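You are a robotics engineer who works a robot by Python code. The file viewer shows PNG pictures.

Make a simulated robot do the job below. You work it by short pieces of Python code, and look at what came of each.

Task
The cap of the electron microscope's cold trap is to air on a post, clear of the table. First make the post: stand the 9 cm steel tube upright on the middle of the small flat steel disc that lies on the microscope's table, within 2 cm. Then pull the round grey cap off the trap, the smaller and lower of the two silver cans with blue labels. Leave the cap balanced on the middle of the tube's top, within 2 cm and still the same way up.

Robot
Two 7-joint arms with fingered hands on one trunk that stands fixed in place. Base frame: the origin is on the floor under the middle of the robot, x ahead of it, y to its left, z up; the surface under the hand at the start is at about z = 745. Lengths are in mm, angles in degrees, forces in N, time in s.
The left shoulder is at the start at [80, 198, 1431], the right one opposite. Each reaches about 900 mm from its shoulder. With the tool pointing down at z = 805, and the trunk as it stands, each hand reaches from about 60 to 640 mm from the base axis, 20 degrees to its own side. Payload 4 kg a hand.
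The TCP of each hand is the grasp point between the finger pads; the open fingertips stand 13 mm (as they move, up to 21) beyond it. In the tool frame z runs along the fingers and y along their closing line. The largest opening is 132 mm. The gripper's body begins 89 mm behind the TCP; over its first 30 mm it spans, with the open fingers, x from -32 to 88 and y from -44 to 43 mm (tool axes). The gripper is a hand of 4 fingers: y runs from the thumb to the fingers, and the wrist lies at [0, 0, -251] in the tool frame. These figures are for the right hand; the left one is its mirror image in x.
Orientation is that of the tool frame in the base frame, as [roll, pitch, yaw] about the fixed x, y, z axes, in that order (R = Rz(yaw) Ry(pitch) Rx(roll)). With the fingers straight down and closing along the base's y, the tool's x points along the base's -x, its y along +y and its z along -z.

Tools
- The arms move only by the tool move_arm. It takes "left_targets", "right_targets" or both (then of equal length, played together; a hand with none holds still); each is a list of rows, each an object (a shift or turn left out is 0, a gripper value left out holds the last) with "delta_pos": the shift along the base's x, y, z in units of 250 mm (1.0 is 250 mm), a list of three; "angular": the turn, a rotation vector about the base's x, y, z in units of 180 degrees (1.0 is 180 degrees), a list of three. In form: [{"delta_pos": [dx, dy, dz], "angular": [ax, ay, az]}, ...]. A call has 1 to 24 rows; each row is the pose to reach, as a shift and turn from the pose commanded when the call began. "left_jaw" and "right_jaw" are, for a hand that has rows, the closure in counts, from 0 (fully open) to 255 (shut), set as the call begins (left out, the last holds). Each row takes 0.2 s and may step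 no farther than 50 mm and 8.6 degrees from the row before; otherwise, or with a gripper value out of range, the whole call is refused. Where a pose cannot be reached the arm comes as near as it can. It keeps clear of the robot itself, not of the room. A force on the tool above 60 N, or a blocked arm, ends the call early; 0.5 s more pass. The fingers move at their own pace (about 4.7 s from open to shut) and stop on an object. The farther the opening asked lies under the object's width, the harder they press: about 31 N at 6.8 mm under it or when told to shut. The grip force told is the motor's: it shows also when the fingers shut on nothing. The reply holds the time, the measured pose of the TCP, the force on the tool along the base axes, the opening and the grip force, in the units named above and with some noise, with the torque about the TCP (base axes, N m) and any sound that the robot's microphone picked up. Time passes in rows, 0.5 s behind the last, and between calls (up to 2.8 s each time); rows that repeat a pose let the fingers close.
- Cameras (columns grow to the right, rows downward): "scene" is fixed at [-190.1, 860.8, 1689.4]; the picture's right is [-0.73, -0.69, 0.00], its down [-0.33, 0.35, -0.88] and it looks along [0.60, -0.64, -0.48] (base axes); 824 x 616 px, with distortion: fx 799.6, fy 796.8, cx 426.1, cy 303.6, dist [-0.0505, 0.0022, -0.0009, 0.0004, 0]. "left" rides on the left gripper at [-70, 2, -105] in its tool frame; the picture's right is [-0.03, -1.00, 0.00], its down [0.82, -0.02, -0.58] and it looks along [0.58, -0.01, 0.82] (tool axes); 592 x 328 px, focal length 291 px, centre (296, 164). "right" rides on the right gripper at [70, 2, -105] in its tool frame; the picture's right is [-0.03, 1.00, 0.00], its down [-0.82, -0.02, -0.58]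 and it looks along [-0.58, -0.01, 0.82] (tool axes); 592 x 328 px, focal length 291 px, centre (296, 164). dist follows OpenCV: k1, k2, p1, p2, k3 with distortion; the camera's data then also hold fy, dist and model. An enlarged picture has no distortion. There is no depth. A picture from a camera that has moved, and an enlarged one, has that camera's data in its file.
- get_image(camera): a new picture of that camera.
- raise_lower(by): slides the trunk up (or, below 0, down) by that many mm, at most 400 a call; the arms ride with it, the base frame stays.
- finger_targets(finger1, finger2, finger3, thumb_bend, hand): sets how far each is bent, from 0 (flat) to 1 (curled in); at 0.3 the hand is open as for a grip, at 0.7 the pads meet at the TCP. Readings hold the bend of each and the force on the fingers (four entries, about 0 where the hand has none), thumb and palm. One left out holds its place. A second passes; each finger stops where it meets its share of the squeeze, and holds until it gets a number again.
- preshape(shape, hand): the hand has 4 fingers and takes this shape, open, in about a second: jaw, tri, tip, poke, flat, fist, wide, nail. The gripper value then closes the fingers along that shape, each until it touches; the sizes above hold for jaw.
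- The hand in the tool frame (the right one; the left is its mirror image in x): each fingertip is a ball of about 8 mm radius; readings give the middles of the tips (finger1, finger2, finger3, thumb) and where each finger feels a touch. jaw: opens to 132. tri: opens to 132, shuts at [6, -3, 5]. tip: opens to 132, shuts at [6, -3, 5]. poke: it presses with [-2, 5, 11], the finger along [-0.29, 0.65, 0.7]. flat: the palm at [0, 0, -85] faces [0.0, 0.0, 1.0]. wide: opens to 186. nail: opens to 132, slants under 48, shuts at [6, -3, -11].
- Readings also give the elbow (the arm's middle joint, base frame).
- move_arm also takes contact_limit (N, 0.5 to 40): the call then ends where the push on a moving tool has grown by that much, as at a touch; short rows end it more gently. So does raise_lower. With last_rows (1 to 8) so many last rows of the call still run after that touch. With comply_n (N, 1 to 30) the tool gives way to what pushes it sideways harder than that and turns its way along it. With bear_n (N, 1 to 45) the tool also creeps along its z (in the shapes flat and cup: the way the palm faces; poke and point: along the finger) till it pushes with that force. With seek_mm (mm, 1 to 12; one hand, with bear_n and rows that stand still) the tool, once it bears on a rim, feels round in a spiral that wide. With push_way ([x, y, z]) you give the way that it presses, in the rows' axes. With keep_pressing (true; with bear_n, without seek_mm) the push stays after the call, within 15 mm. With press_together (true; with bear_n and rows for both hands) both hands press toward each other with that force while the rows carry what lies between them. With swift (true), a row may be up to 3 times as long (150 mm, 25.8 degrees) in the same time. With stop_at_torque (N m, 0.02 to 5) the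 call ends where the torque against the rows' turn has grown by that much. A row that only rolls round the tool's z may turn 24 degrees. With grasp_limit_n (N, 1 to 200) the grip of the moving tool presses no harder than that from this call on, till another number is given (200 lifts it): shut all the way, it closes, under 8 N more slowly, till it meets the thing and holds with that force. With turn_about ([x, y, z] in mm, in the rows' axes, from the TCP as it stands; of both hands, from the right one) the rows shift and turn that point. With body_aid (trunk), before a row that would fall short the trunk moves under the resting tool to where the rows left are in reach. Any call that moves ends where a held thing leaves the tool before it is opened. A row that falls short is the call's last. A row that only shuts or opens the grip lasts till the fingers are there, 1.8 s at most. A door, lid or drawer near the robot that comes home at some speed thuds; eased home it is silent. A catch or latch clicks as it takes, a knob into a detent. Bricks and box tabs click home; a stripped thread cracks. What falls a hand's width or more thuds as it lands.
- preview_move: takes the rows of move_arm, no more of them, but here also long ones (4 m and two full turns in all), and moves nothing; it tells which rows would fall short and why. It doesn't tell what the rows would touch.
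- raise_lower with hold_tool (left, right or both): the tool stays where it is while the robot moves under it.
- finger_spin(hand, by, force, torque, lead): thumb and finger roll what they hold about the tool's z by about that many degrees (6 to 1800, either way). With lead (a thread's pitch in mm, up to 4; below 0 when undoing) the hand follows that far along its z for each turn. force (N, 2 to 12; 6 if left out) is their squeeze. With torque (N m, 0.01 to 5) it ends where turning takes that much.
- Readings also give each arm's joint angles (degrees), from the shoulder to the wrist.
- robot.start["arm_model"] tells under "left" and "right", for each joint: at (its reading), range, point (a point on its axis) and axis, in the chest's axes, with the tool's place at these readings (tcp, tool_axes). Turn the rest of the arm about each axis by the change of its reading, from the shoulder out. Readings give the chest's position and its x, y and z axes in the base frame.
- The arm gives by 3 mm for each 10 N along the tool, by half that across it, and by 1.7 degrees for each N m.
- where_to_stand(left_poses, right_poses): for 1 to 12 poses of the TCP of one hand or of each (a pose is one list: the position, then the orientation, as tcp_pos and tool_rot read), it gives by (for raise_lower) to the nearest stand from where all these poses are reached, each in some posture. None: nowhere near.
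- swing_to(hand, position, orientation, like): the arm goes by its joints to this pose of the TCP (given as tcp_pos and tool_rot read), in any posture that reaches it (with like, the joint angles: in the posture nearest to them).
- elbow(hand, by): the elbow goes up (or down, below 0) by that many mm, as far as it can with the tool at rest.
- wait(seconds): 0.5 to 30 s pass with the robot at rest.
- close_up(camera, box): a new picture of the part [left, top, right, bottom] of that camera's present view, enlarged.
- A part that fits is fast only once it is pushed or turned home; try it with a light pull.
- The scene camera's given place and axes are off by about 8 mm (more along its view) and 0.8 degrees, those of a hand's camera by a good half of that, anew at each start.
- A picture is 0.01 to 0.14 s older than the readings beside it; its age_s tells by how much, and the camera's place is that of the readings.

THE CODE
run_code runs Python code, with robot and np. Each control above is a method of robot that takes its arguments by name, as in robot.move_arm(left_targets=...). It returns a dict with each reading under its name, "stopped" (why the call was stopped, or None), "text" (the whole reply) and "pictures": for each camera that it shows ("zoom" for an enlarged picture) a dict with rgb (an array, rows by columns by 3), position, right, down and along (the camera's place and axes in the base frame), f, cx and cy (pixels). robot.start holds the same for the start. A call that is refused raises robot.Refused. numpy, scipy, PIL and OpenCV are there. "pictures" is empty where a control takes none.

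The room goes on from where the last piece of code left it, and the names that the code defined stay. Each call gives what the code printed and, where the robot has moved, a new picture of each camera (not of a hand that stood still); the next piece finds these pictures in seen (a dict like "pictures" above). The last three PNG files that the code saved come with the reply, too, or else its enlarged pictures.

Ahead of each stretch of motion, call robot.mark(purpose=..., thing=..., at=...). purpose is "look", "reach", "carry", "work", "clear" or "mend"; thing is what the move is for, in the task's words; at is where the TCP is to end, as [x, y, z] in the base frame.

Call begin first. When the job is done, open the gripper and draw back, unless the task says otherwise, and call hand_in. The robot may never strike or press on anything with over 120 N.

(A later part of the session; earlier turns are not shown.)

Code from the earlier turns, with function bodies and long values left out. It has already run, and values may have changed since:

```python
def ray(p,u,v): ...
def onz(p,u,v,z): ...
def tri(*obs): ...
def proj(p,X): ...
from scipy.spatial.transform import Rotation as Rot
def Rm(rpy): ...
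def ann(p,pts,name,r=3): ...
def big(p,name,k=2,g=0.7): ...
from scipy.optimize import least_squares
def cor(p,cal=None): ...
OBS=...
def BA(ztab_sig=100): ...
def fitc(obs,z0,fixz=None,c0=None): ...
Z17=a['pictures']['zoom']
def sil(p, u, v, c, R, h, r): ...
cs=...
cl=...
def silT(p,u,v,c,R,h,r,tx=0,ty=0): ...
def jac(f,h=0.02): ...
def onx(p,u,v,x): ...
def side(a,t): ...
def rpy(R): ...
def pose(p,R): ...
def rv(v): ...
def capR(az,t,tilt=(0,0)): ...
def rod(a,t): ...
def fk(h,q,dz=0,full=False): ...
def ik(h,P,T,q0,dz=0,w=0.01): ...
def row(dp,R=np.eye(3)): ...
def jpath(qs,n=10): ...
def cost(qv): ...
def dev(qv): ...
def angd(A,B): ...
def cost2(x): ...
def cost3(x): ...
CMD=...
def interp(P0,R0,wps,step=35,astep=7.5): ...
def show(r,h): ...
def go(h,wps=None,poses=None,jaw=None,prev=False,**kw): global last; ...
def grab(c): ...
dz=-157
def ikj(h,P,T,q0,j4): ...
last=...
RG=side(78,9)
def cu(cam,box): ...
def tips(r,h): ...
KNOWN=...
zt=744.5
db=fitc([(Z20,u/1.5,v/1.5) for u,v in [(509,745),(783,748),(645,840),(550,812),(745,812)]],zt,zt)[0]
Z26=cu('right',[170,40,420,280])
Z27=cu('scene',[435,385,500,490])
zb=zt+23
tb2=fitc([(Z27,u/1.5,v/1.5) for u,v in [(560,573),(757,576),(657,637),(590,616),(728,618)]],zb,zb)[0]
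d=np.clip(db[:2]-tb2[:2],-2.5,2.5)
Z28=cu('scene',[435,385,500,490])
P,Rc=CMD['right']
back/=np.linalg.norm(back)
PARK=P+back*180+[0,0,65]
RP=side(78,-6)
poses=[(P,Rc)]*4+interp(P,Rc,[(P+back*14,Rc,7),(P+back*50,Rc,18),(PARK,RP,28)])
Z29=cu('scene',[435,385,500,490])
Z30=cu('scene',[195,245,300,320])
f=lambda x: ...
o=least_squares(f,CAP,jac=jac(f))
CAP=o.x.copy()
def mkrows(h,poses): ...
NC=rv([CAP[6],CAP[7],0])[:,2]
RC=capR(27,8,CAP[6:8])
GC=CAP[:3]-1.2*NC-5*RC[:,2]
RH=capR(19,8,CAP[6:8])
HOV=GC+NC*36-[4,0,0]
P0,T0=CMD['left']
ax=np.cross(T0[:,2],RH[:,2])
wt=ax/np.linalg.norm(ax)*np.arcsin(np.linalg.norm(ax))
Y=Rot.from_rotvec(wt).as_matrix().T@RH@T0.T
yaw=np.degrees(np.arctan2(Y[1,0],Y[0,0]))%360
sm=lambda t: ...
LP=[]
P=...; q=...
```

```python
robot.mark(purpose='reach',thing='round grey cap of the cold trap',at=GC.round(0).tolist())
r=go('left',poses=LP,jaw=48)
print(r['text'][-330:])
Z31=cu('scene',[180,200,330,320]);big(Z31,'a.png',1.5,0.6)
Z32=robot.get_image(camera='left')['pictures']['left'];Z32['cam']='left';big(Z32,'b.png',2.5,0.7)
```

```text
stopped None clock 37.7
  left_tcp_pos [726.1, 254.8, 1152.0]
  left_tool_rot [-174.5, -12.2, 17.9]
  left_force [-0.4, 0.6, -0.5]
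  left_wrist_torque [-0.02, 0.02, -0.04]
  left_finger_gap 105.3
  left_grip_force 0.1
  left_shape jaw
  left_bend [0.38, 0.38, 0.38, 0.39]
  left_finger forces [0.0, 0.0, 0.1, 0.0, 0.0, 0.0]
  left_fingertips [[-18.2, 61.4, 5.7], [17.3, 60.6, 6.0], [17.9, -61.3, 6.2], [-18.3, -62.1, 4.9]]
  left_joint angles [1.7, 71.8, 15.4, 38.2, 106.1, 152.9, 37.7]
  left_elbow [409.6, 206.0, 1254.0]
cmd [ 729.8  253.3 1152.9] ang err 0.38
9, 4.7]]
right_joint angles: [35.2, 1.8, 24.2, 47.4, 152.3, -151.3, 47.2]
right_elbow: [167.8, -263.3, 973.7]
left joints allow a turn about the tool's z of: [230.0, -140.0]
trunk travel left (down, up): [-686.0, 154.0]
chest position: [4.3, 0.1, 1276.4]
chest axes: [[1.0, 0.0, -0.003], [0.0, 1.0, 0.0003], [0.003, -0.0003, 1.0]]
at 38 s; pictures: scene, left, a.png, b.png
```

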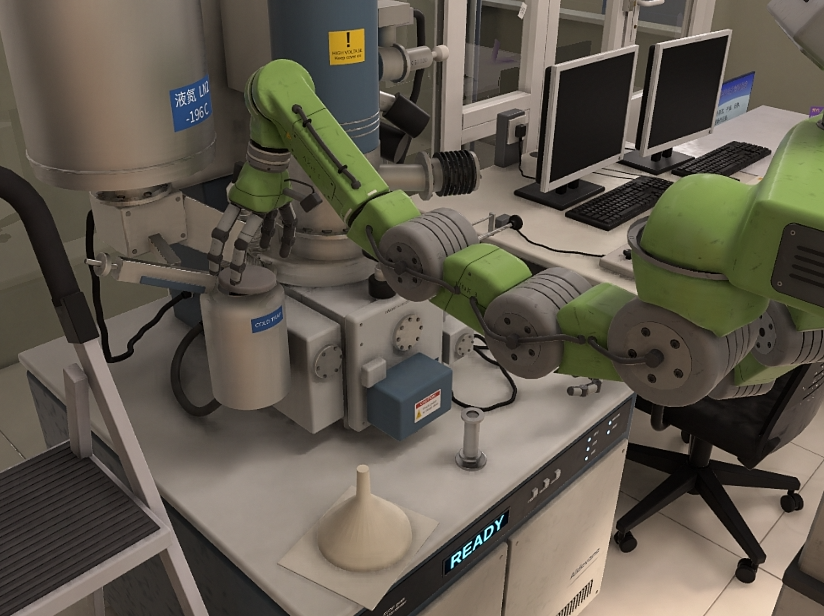

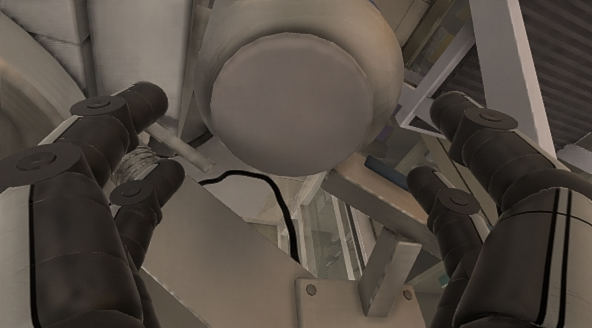

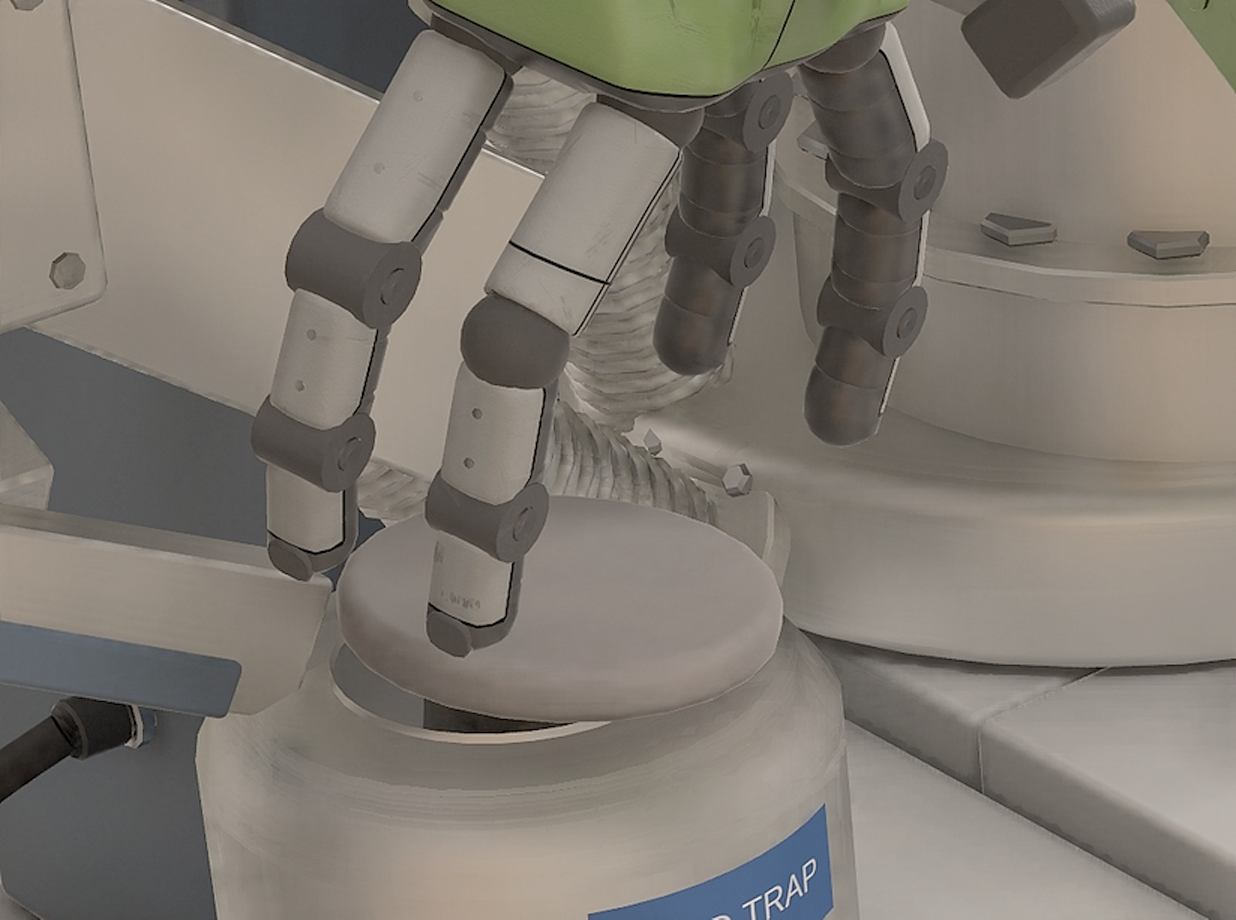

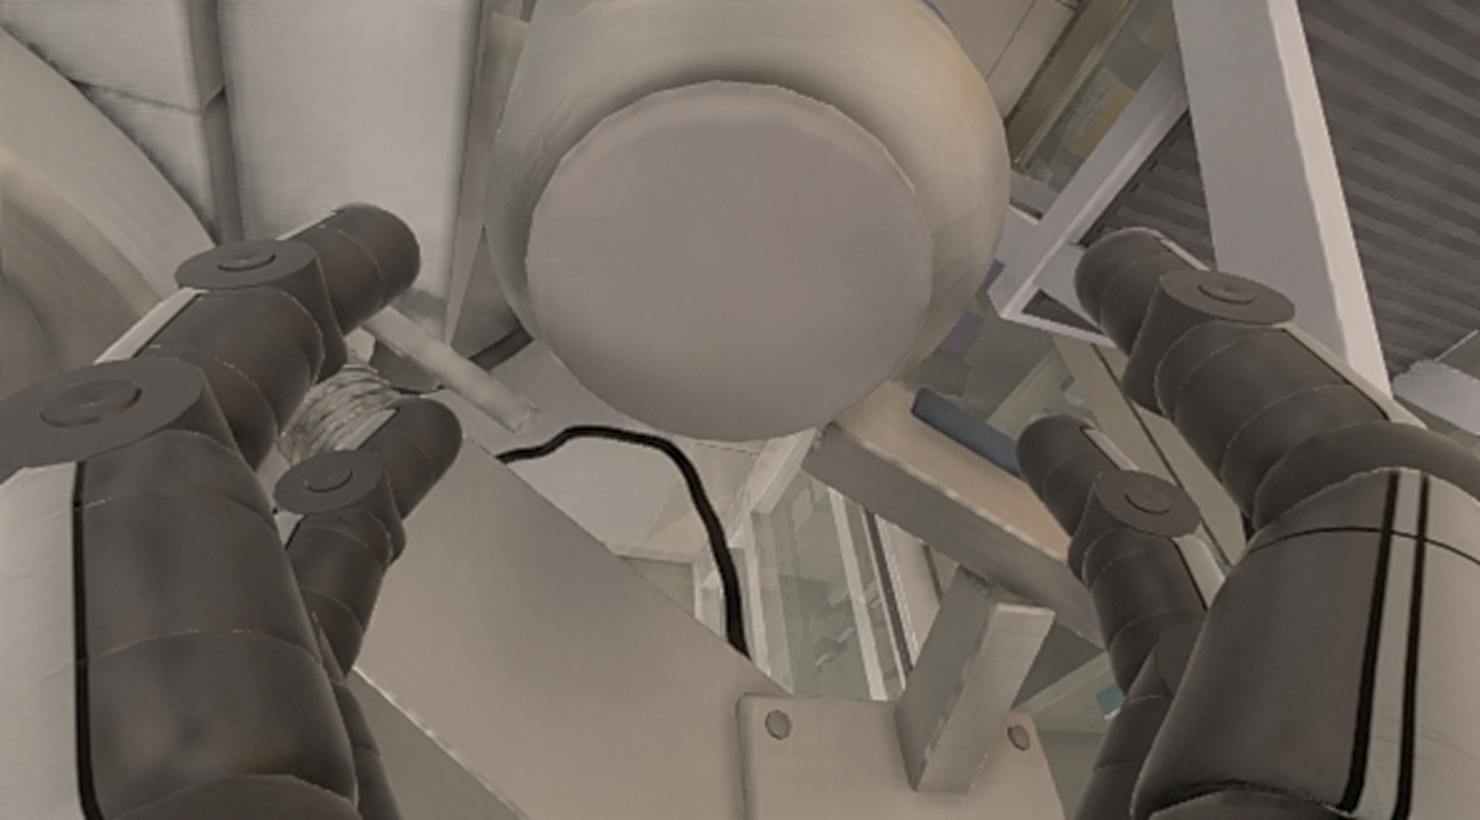

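```python
tl=tips(last,'left');print(tl,proj(cor(Z31),tl)*1.5,proj(cor(Z32),tl)*2.5)
print(Z32['position'],np.array(last['left_tcp_pos'])+Rm(last['left_tool_rot'])@[-70,2,-105])
OBS['e1']=[(Z17,990/2,757/2),(Z32,778/2.5,724/2.5)];OBS['e2']=[(Z17,721/2,846/2),(Z32,1019/2.5,737/2.5)]
OBS['rail']=[(Z31,328/1.5,583/1.5),(Z32,830/2.5,427/2.5)]
KNOWN+=[(tl[0],Z31,843/1.5,407/1.5),(tl[1],Z31,691/1.5,337/1.5),(tl[2],Z31,315/1.5,533/1.5),(tl[3],Z31,474/1.5,608/1.5)]
import io,contextlib
with contextlib.redirect_stdout(io.StringIO()) as b: CAL,ZT,PTS=BA(2)
L=b.getvalue().split('\n');print('\n'.join(L[:4]+L[-5:]))
cl2=[(Z32,u/2.5,v/2.5) for u,v in [(720,81),(640,97),(565,155),(533,218),(527,280),(550,350),(620,412),(730,441),(820,424),(890,372),(927,310),(933,250),(915,188),(850,115),(785,87)]]
for obs in (cs+cl+cl2,cs+cl2):
    f=lambda x:[silT(p,u,v,x[:3],*x[3:]) for p,u,v in obs]+[(x[5]-4)/3]
    o=least_squares(f,CAP,jac=jac(f));print(o.x,np.abs(o.fun).max())
CAP=o.x.copy()
```

```text
[[ 730.1  192.4 1136.9]
 [ 762.9  203.9 1144.1]
 [ 723.9  318.8 1155.5]
 [ 689.7  308.5 1149.2]] [[838.7 407.2]
 [690.7 341.8]
 [310.3 536.1]
 [467.4 608.7]] [[ 357.8  258.5]
 [ 413.6  435. ]
 [1054.3  452. ]
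 [1123.8  281.3]]
[ 643.4  215.5 1240.2] [ 643.7  215.5 1239.2]
cost 22.05787533751563 177 zt 743.3011728872684
scene [-1.05, 0.5, -0.96, -2.32, 5.12, 15.6]
left [0.5, 0.18, -0.34, -0.94, 1.65, 3.0]
right [-0.48, 0.07, -0.05, -0.63, -3.36, -3.41]
t2 [544.5 -68.  834.2] [0.3 0.7 0.7]
e1 [ 829.9  303.1 1169.5] [0.2 0.2]
e2 [ 829.8  383.4 1169.9] [0. 0.]
rail [ 761.7  294.6 1122.4] [0.2 0.2]

[ 735.6  259.3 1113.8   42.9    9.     3.3    5.8   -3.9] 0.4680310125321152
[ 735.4  259.2 1113.8   43.    10.3    3.7    6.1   -3. ] 0.37340861920290624
at 38 s; pictures: none, as the robot has not moved
```

```python
CAP[6:8]=[6.1,-3.1];NC=rv([CAP[6],CAP[7],0])[:,2]
RC=capR(24,5.5,CAP[6:8]);GC=CAP[:3]-0.8*NC-5.3*RC[:,2];print(GC,GC-251*RC[:,2])
CMD['left']=(np.array(last['left_tcp_pos']),Rm(last['left_tool_rot']))
go('left',[(GC,RC),(GC+NC*60,RC,15)],prev=True)
r=go('left',[(GC+NC*16,RC,10),(GC,RC,5)])
tl=tips(last,'left');print(tl,(tl-CAP[:3])@NC,(tl.mean(0)-CAP[:3]))
Z33=cu('scene',[190,230,310,320]);big(Z33,'a.png',1.5,0.6)
Z34=robot.get_image(camera='left')['pictures']['left'];Z34['cam']='left';big(Z34,'b.png',2.5,0.7)
```

```text
[ 734.7  258.5 1118.2] [ 699.3  222.3 1364.1]
6 every row is in reach
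left fingertips at the last pose, as now bent (base frame): [[741.0, 189.0, 1165.0], [774.0, 203.0, 1172.0], [723.0, 314.0, 1181.0], [690.0, 300.0, 1175.0]]
stopped None clock 39.3
  left_tcp_pos [734.3, 257.2, 1120.1]
  left_tool_rot [-175.5, -11.1, 23.5]
  left_force [0.0, 0.3, 0.2]
  left_wrist_torque [0.01, 0.01, 0.01]
  left_finger_gap 105.3
  left_grip_force 0.1
  left_shape jaw
  left_bend [0.38, 0.38, 0.38, 0.39]
  left_finger forces [0.0, 0.1, 0.0, 0.1, 0.0, 0.0]
  left_fingertips [[-18.2, 61.4, 5.7], [17.3, 60.6, 6.0], [17.9, -61.3, 6.2], [-18.3, -62.1, 4.9]]
  left_joint angles [2.1, 75.5, 5.4, 39.7, 113.0, 145.4, 49.9]
  left_elbow [413.4, 211.3, 1243.0]
cmd [ 734.7  258.5 1118.2] ang err 0.36
[[ 744.   195.2 1106.3]
 [ 775.7  209.8 1112.9]
 [ 726.1  320.8 1122.2]
 [ 693.   307.2 1116.6]] [-1.2  2.1  2.3 -0.1] [-0.7 -1.   0.7]
at 39 s; pictures: scene, left, a.png, b.png
```

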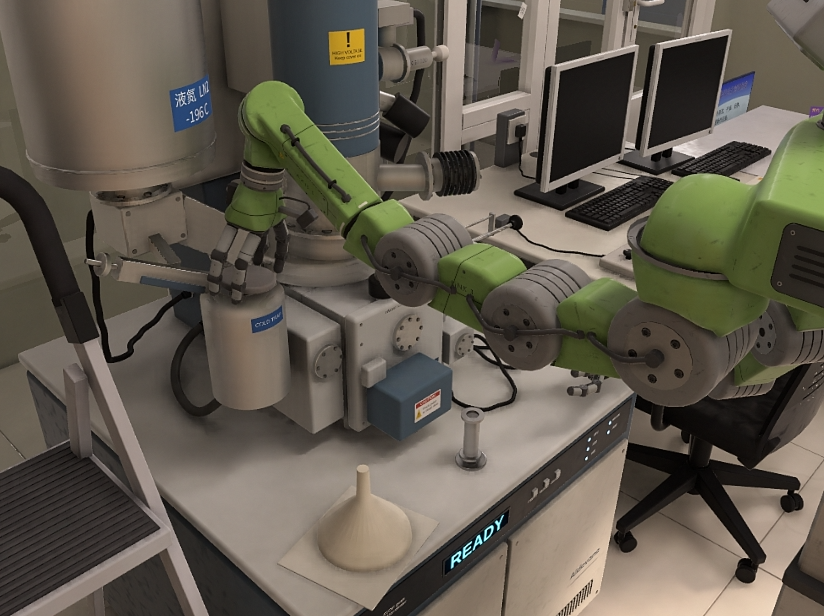

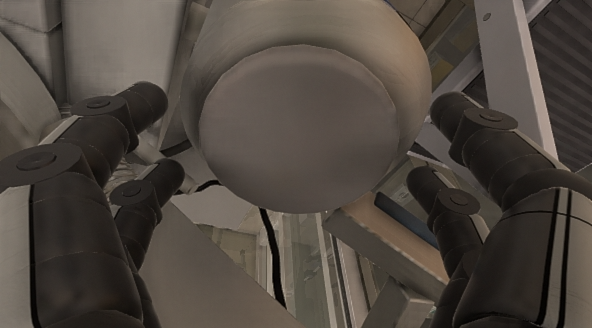

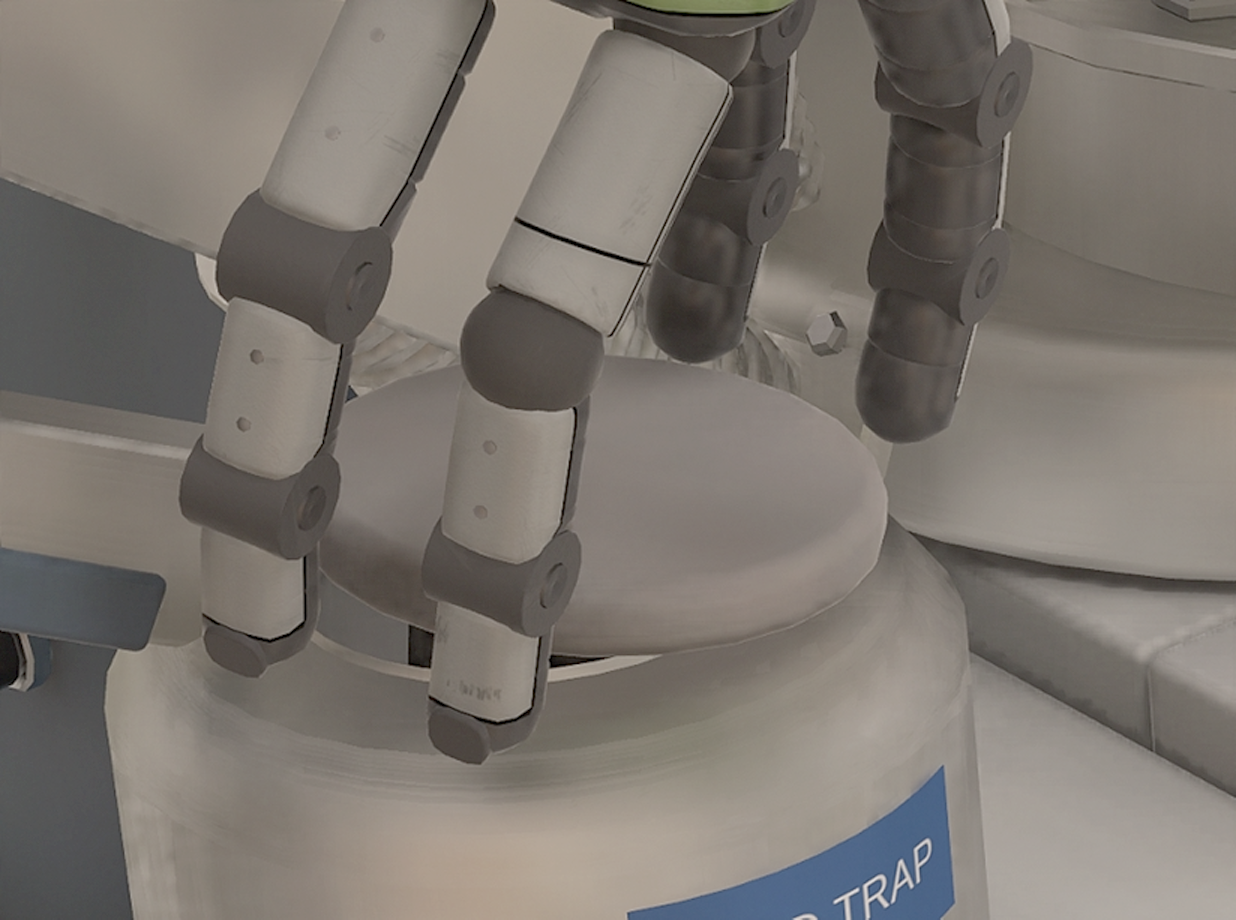

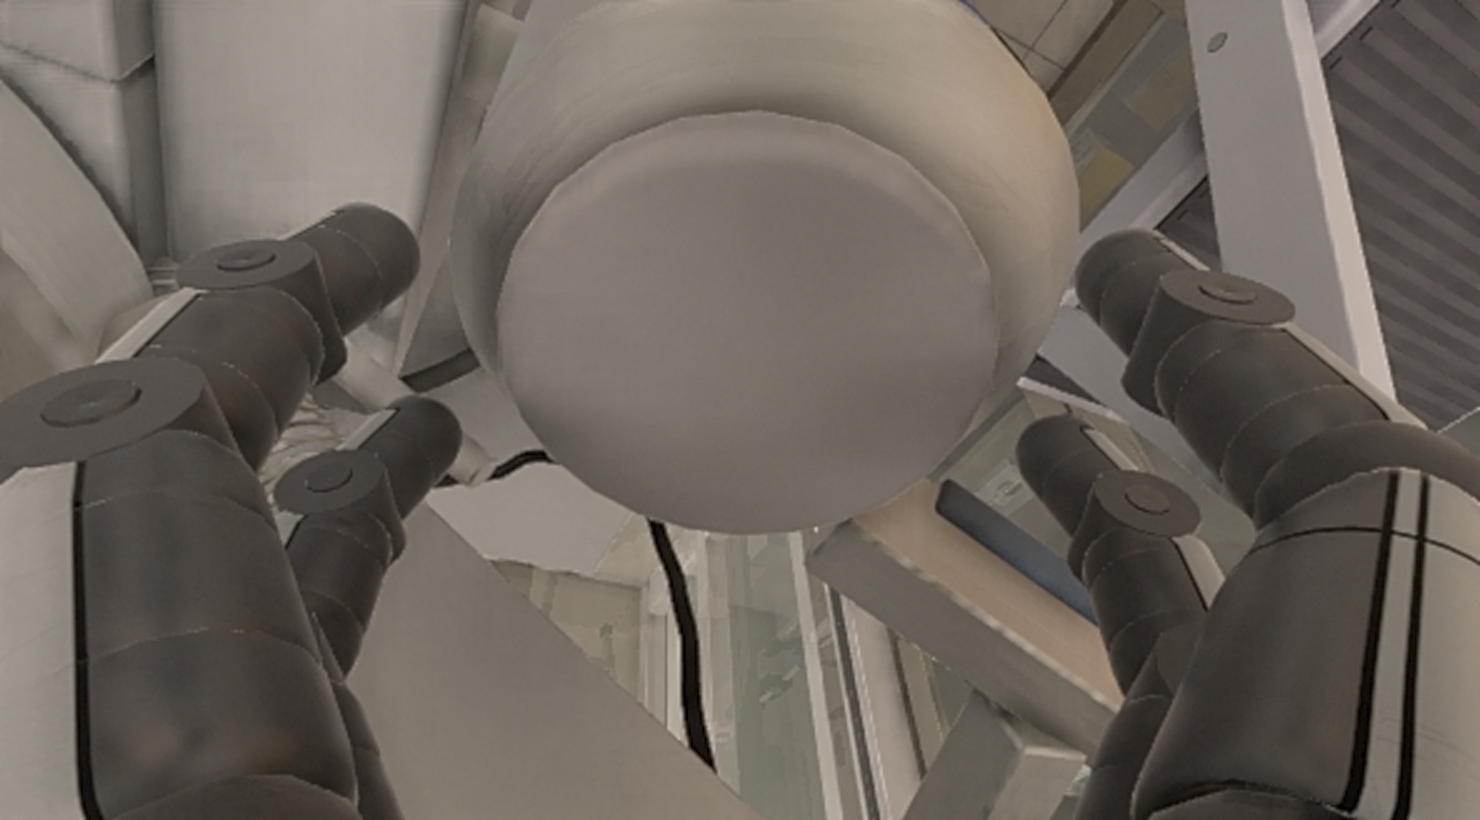

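```python
GC2=GC-2.3*NC+[0.4,0.7,0]
r=go('left',poses=[(GC2,RC)]*5,jaw=255,grasp_limit_n=12)
tl=tips(last,'left');print(tl,(tl-CAP[:3])@NC,(tl.mean(0)-CAP[:3]))
Z35=cu('scene',[190,230,310,320]);big(Z35,'a.png',1.5,0.6)
Z36=robot.get_image(camera='left')['pictures']['left'];Z36['cam']='left';big(Z36,'b.png',2.5,0.7)
```

```text
stopped None clock 40.7
  left_tcp_pos [735.0, 258.1, 1117.0]
  left_tool_rot [-175.5, -11.1, 23.6]
  left_force [-0.7, -0.4, 0.5]
  left_mean force [-0.05, -0.22, 0.11]
  left_wrist_torque [-0.01, 0.01, -0.01]
  left_finger_gap 82.5
  left_grip_force 0.2
  left_shape jaw
  left_bend [0.46, 0.47, 0.46, 0.44]
  left_finger forces [0.8, 0.1, 0.7, 0.0, 0.1, 0.1]
  left_fingertips [[-17.8, 48.2, 4.3], [17.5, 46.5, 5.1], [18.7, -47.7, 4.9], [-18.3, -50.0, 6.0]]
  left_touch [[-17.2, 43.7, 10.3], None, [16.2, -40.1, 5.2], None]
  left_joint angles [2.2, 75.5, 5.1, 39.9, 113.5, 144.9, 50.3]
  left_elbow [414.0, 209.0, 1239.8]
cmd [ 735.2  259.5 1115.9] ang err 0.41
[[ 739.5  208.  1105.7]
 [ 770.7  223.5 1111.8]
 [ 732.8  309.5 1119.5]
 [ 698.8  297.2 1111.5]] [-2.9 -0.1  0.4 -4.4] [ 0.1  0.3 -1.7]
at 41 s; pictures: scene, left, a.png, b.png
```

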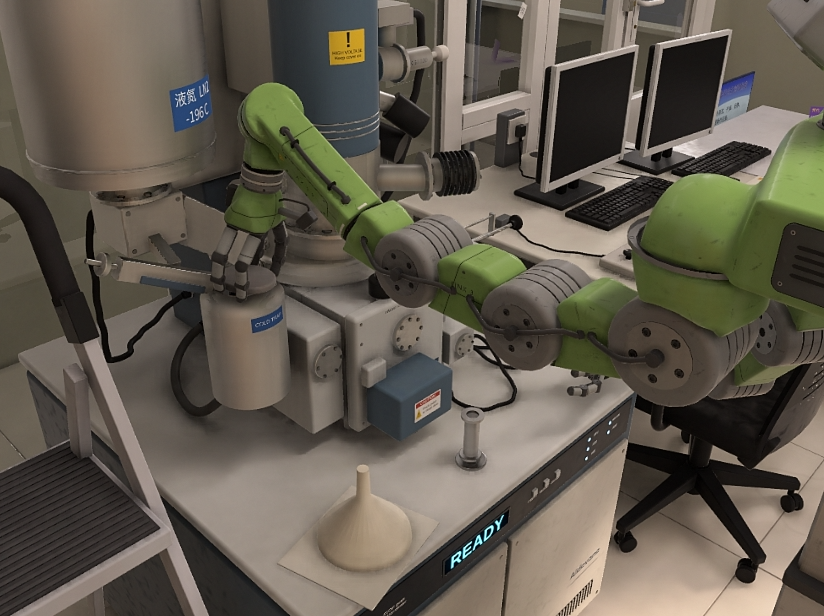

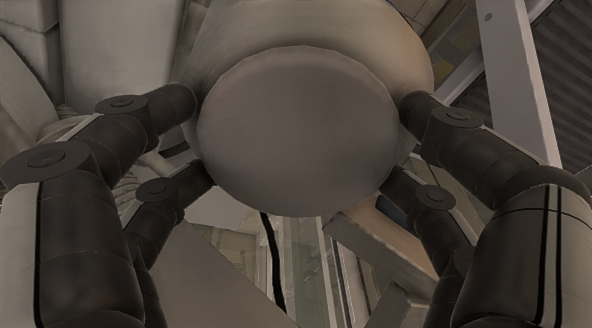

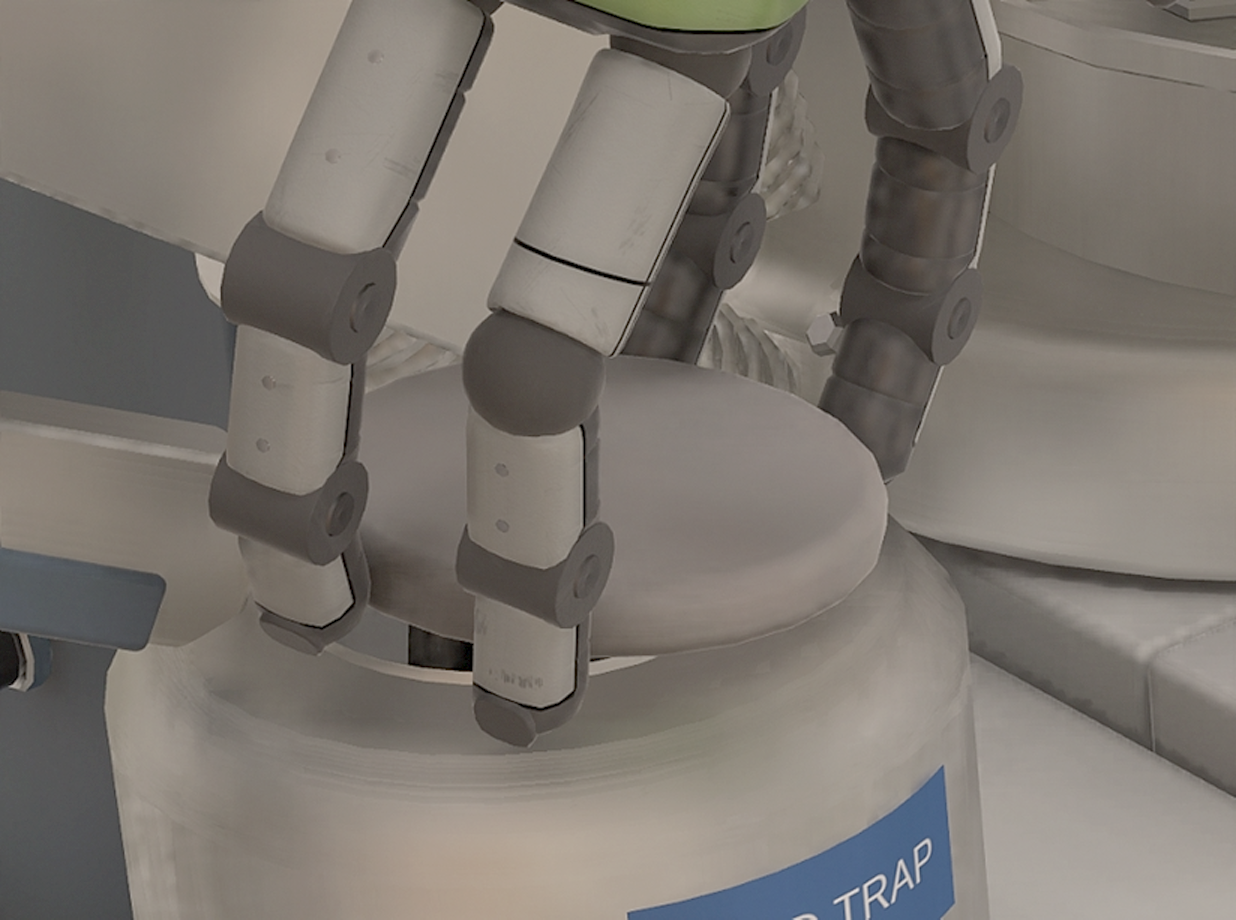

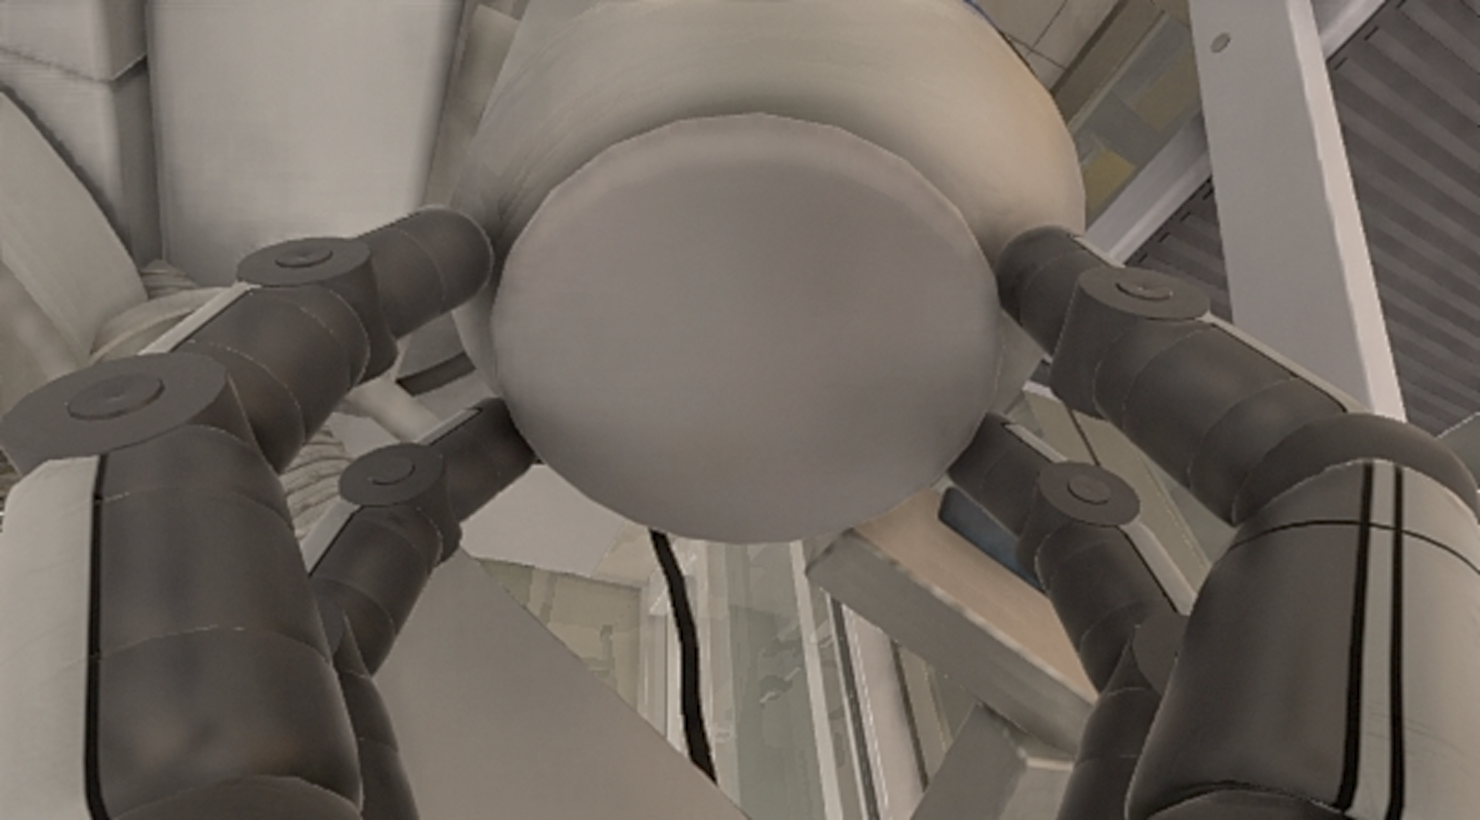

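```python
RC2=capR(24,3.5,CAP[6:8]);GC3=GC2+1.5*NC
r=go('left',poses=[(GC3,RC2)]*4)
tl=tips(last,'left');print(tl,(tl-CAP[:3])@NC,(tl.mean(0)-CAP[:3]));print(r['text'][-400:])
Z35=cu('scene',[190,230,310,320]);big(Z35,'a.png',1.5,0.6)
Z36=robot.get_image(camera='left')['pictures']['left'];Z36['cam']='left';big(Z36,'b.png',2.5,0.7)
```

```text
stopped None clock 41.8
  left_tcp_pos [736.9, 257.4, 1119.7]
  left_tool_rot [-175.7, -9.2, 23.5]
  left_force [-0.6, -0.1, 0.0]
  left_mean force [-0.43, -0.01, 0.54]
  left_wrist_torque [-0.04, 0.04, 0.0]
  left_finger_gap 73.0
  left_grip_force 11.9
  left_shape jaw
  left_bend [0.48, 0.48, 0.48, 0.48]
  left_finger forces [9.5, 10.3, 10.0, 0.0, 9.2, 0.0]
  left_fingertips [[-17.9, 43.7, 5.1], [17.0, 43.5, 5.0], [17.8, -44.1, 5.0], [-19.2, -45.9, 4.9]]
  left_touch [[-16.4, 39.1, 6.4], [16.2, 38.8, 4.8], [16.7, -39.3, 5.3], [-17.5, -40.9, 4.7]]
  left_joint angles [2.5, 80.4, 1.4, 35.6, 116.4, 142.5, 52.5]
  left_elbow [417.1, 210.4, 1259.7]
cmd [ 735.1  259.3 1117.4] ang err 0.41
[[ 739.1  211.3 1108.6]
 [ 770.6  225.2 1114.3]
 [ 735.6  305.2 1120.9]
 [ 701.3  292.2 1115.2]] [-0.3  2.1  2.1 -0.3] [ 1.3 -0.7  0.9]
.1, 50.1, 5.3], [-17.7, 51.2, 5.7], [-17.3, -51.4, 4.6], [18.7, -49.9, 4.7]]
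right_joint angles: [35.2, 1.8, 24.2, 47.4, 152.3, -151.3, 47.2]
right_elbow: [167.8, -263.3, 973.7]
left joints allow a turn about the tool's z of: [240.0, -120.0]
trunk travel left (down, up): [-686.0, 154.0]
chest position: [4.1, 0.1, 1276.4]
chest axes: [[1.0, 0.0, -0.0028], [0.0, 1.0, 0.0003], [0.0028, -0.0003, 1.0]]
at 42 s; pictures: scene, left, a.png, b.png
```

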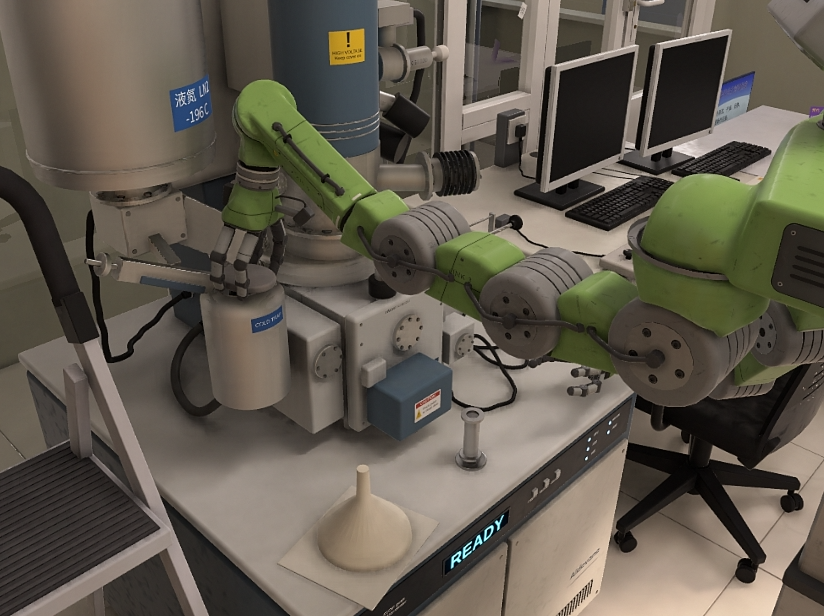

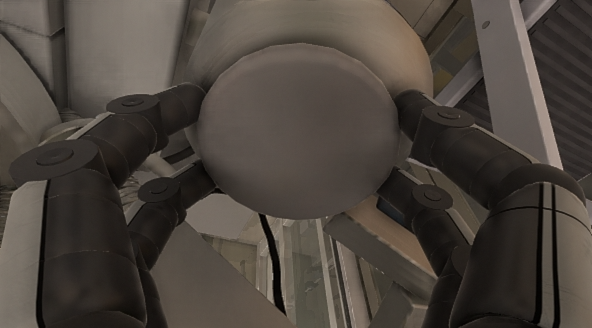

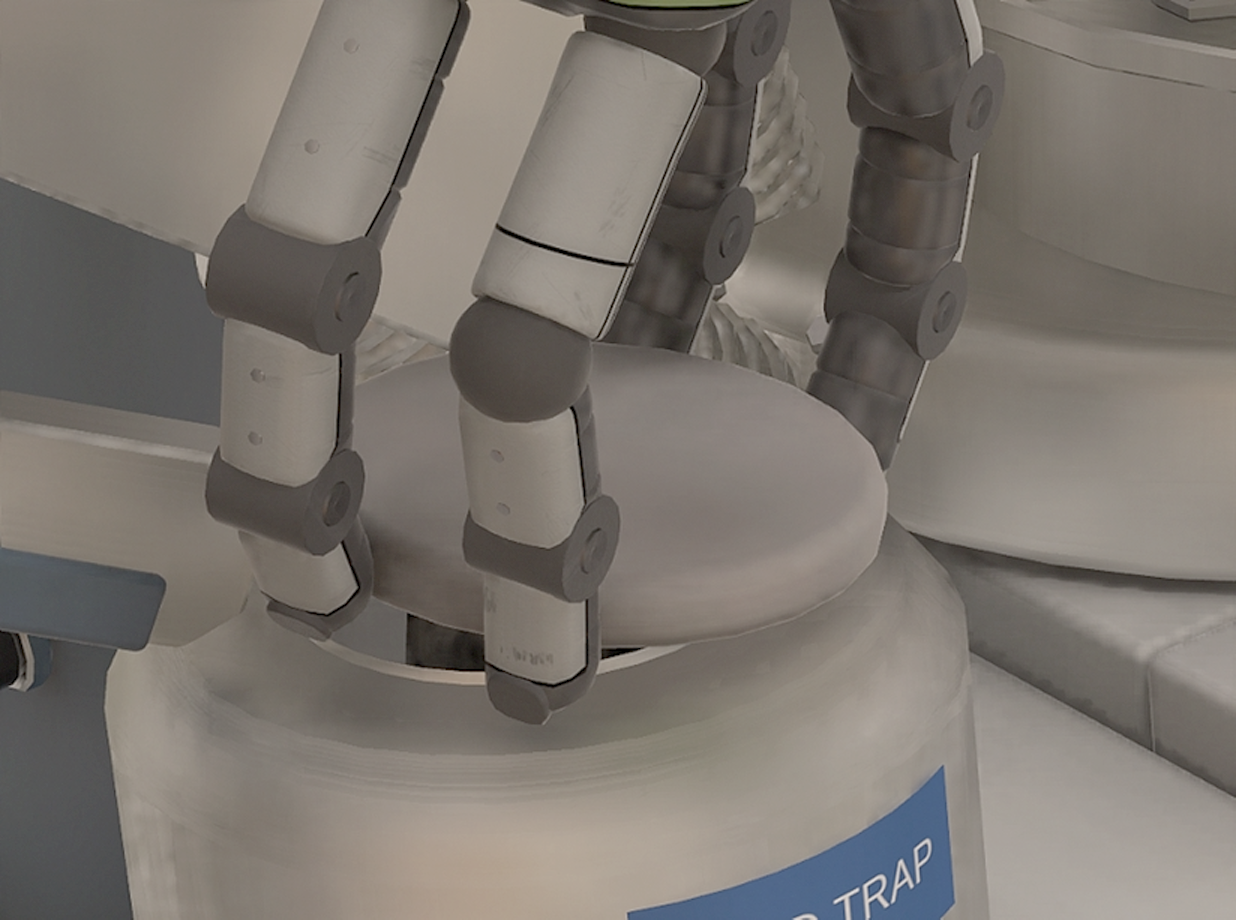

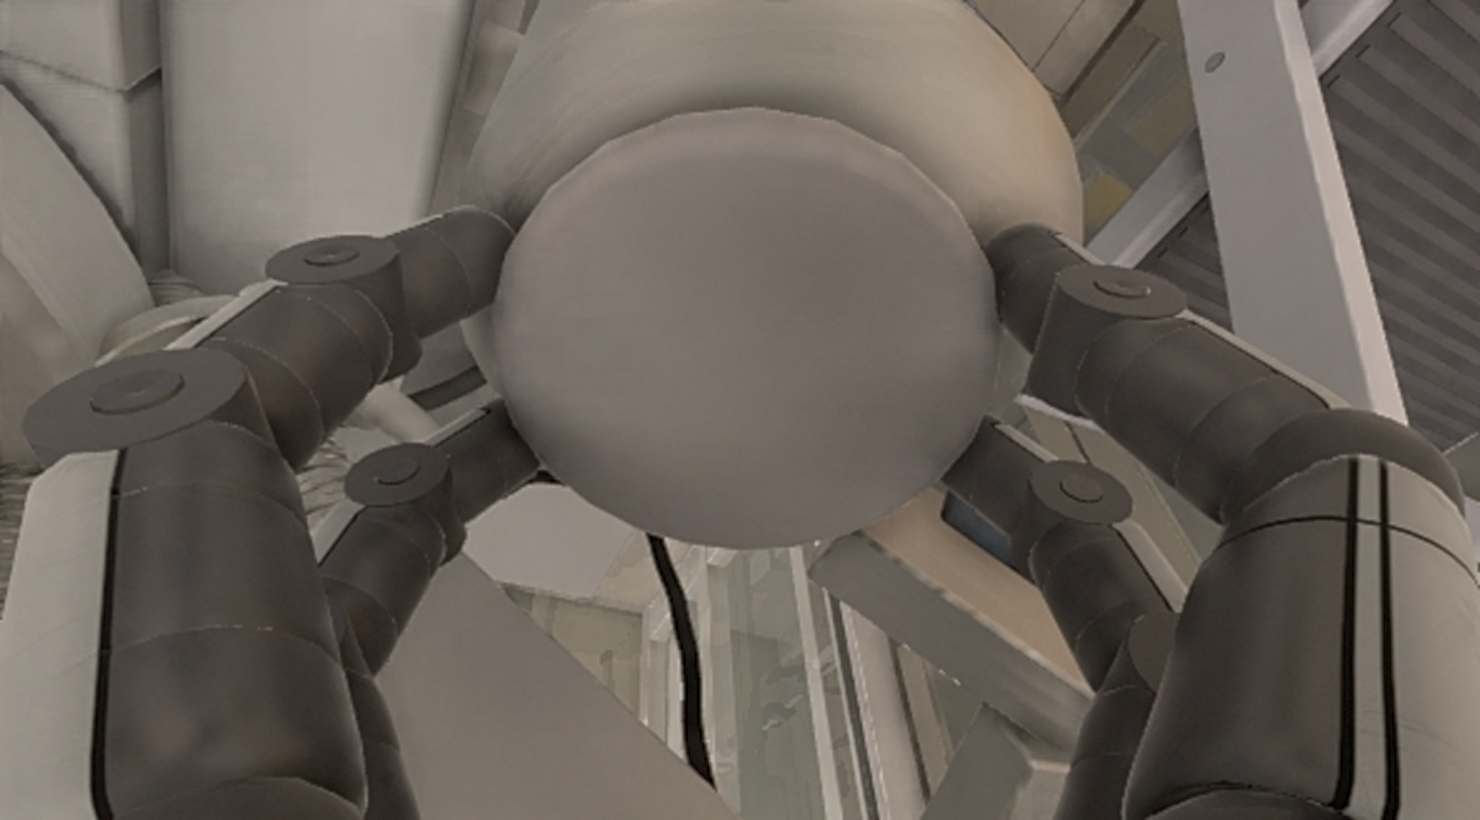

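```python
UP=GC3+NC*55;RU=capR(24,5.5,CAP[6:8])
wps=[(GC3+NC*12,RC2,4),(UP,RU,5)]
go('left',wps,prev=True)
robot.mark(purpose='work',thing='round grey cap of the cold trap',at=UP.round(0).tolist())
r=go('left',wps,contact_limit=10)
Z37=cu('scene',[185,205,315,320]);big(Z37,'a.png',1.5,0.6)
Z38=robot.get_image(camera='left')['pictures']['left'];Z38['cam']='left';big(Z38,'b.png',2.5,0.7)
```

```text
12 every row is in reach
left fingertips at the last pose, as now bent (base frame): [[735.0, 206.0, 1162.0], [767.0, 220.0, 1169.0], [731.0, 300.0, 1175.0], [697.0, 286.0, 1168.0]]
stopped None clock 44.7
  left_tcp_pos [732.5, 251.9, 1172.0]
  left_tool_rot [-175.8, -11.0, 23.6]
  left_force [0.7, 0.7, -1.0]
  left_wrist_torque [0.01, 0.01, -0.02]
  left_finger_gap 72.6
  left_grip_force 11.6
  left_shape jaw
  left_bend [0.48, 0.48, 0.48, 0.48]
  left_finger forces [8.6, 10.7, 9.8, 0.1, 9.0, 0.0]
  left_fingertips [[-17.9, 43.7, 5.1], [17.0, 43.5, 5.0], [17.8, -44.1, 5.0], [-19.2, -45.9, 4.9]]
  left_touch [[-16.2, 39.3, 5.4], [16.8, 39.7, 4.4], [16.7, -39.0, 5.4], [-17.2, -40.0, 4.6]]
  left_joint angles [1.7, 83.0, 6.4, 32.7, 110.5, 148.7, 47.5]
  left_elbow [415.9, 206.4, 1291.0]
cmd [ 732.1  253.5 1172. ] ang err 0.33
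at 45 s; pictures: scene, left, a.png, b.png
```

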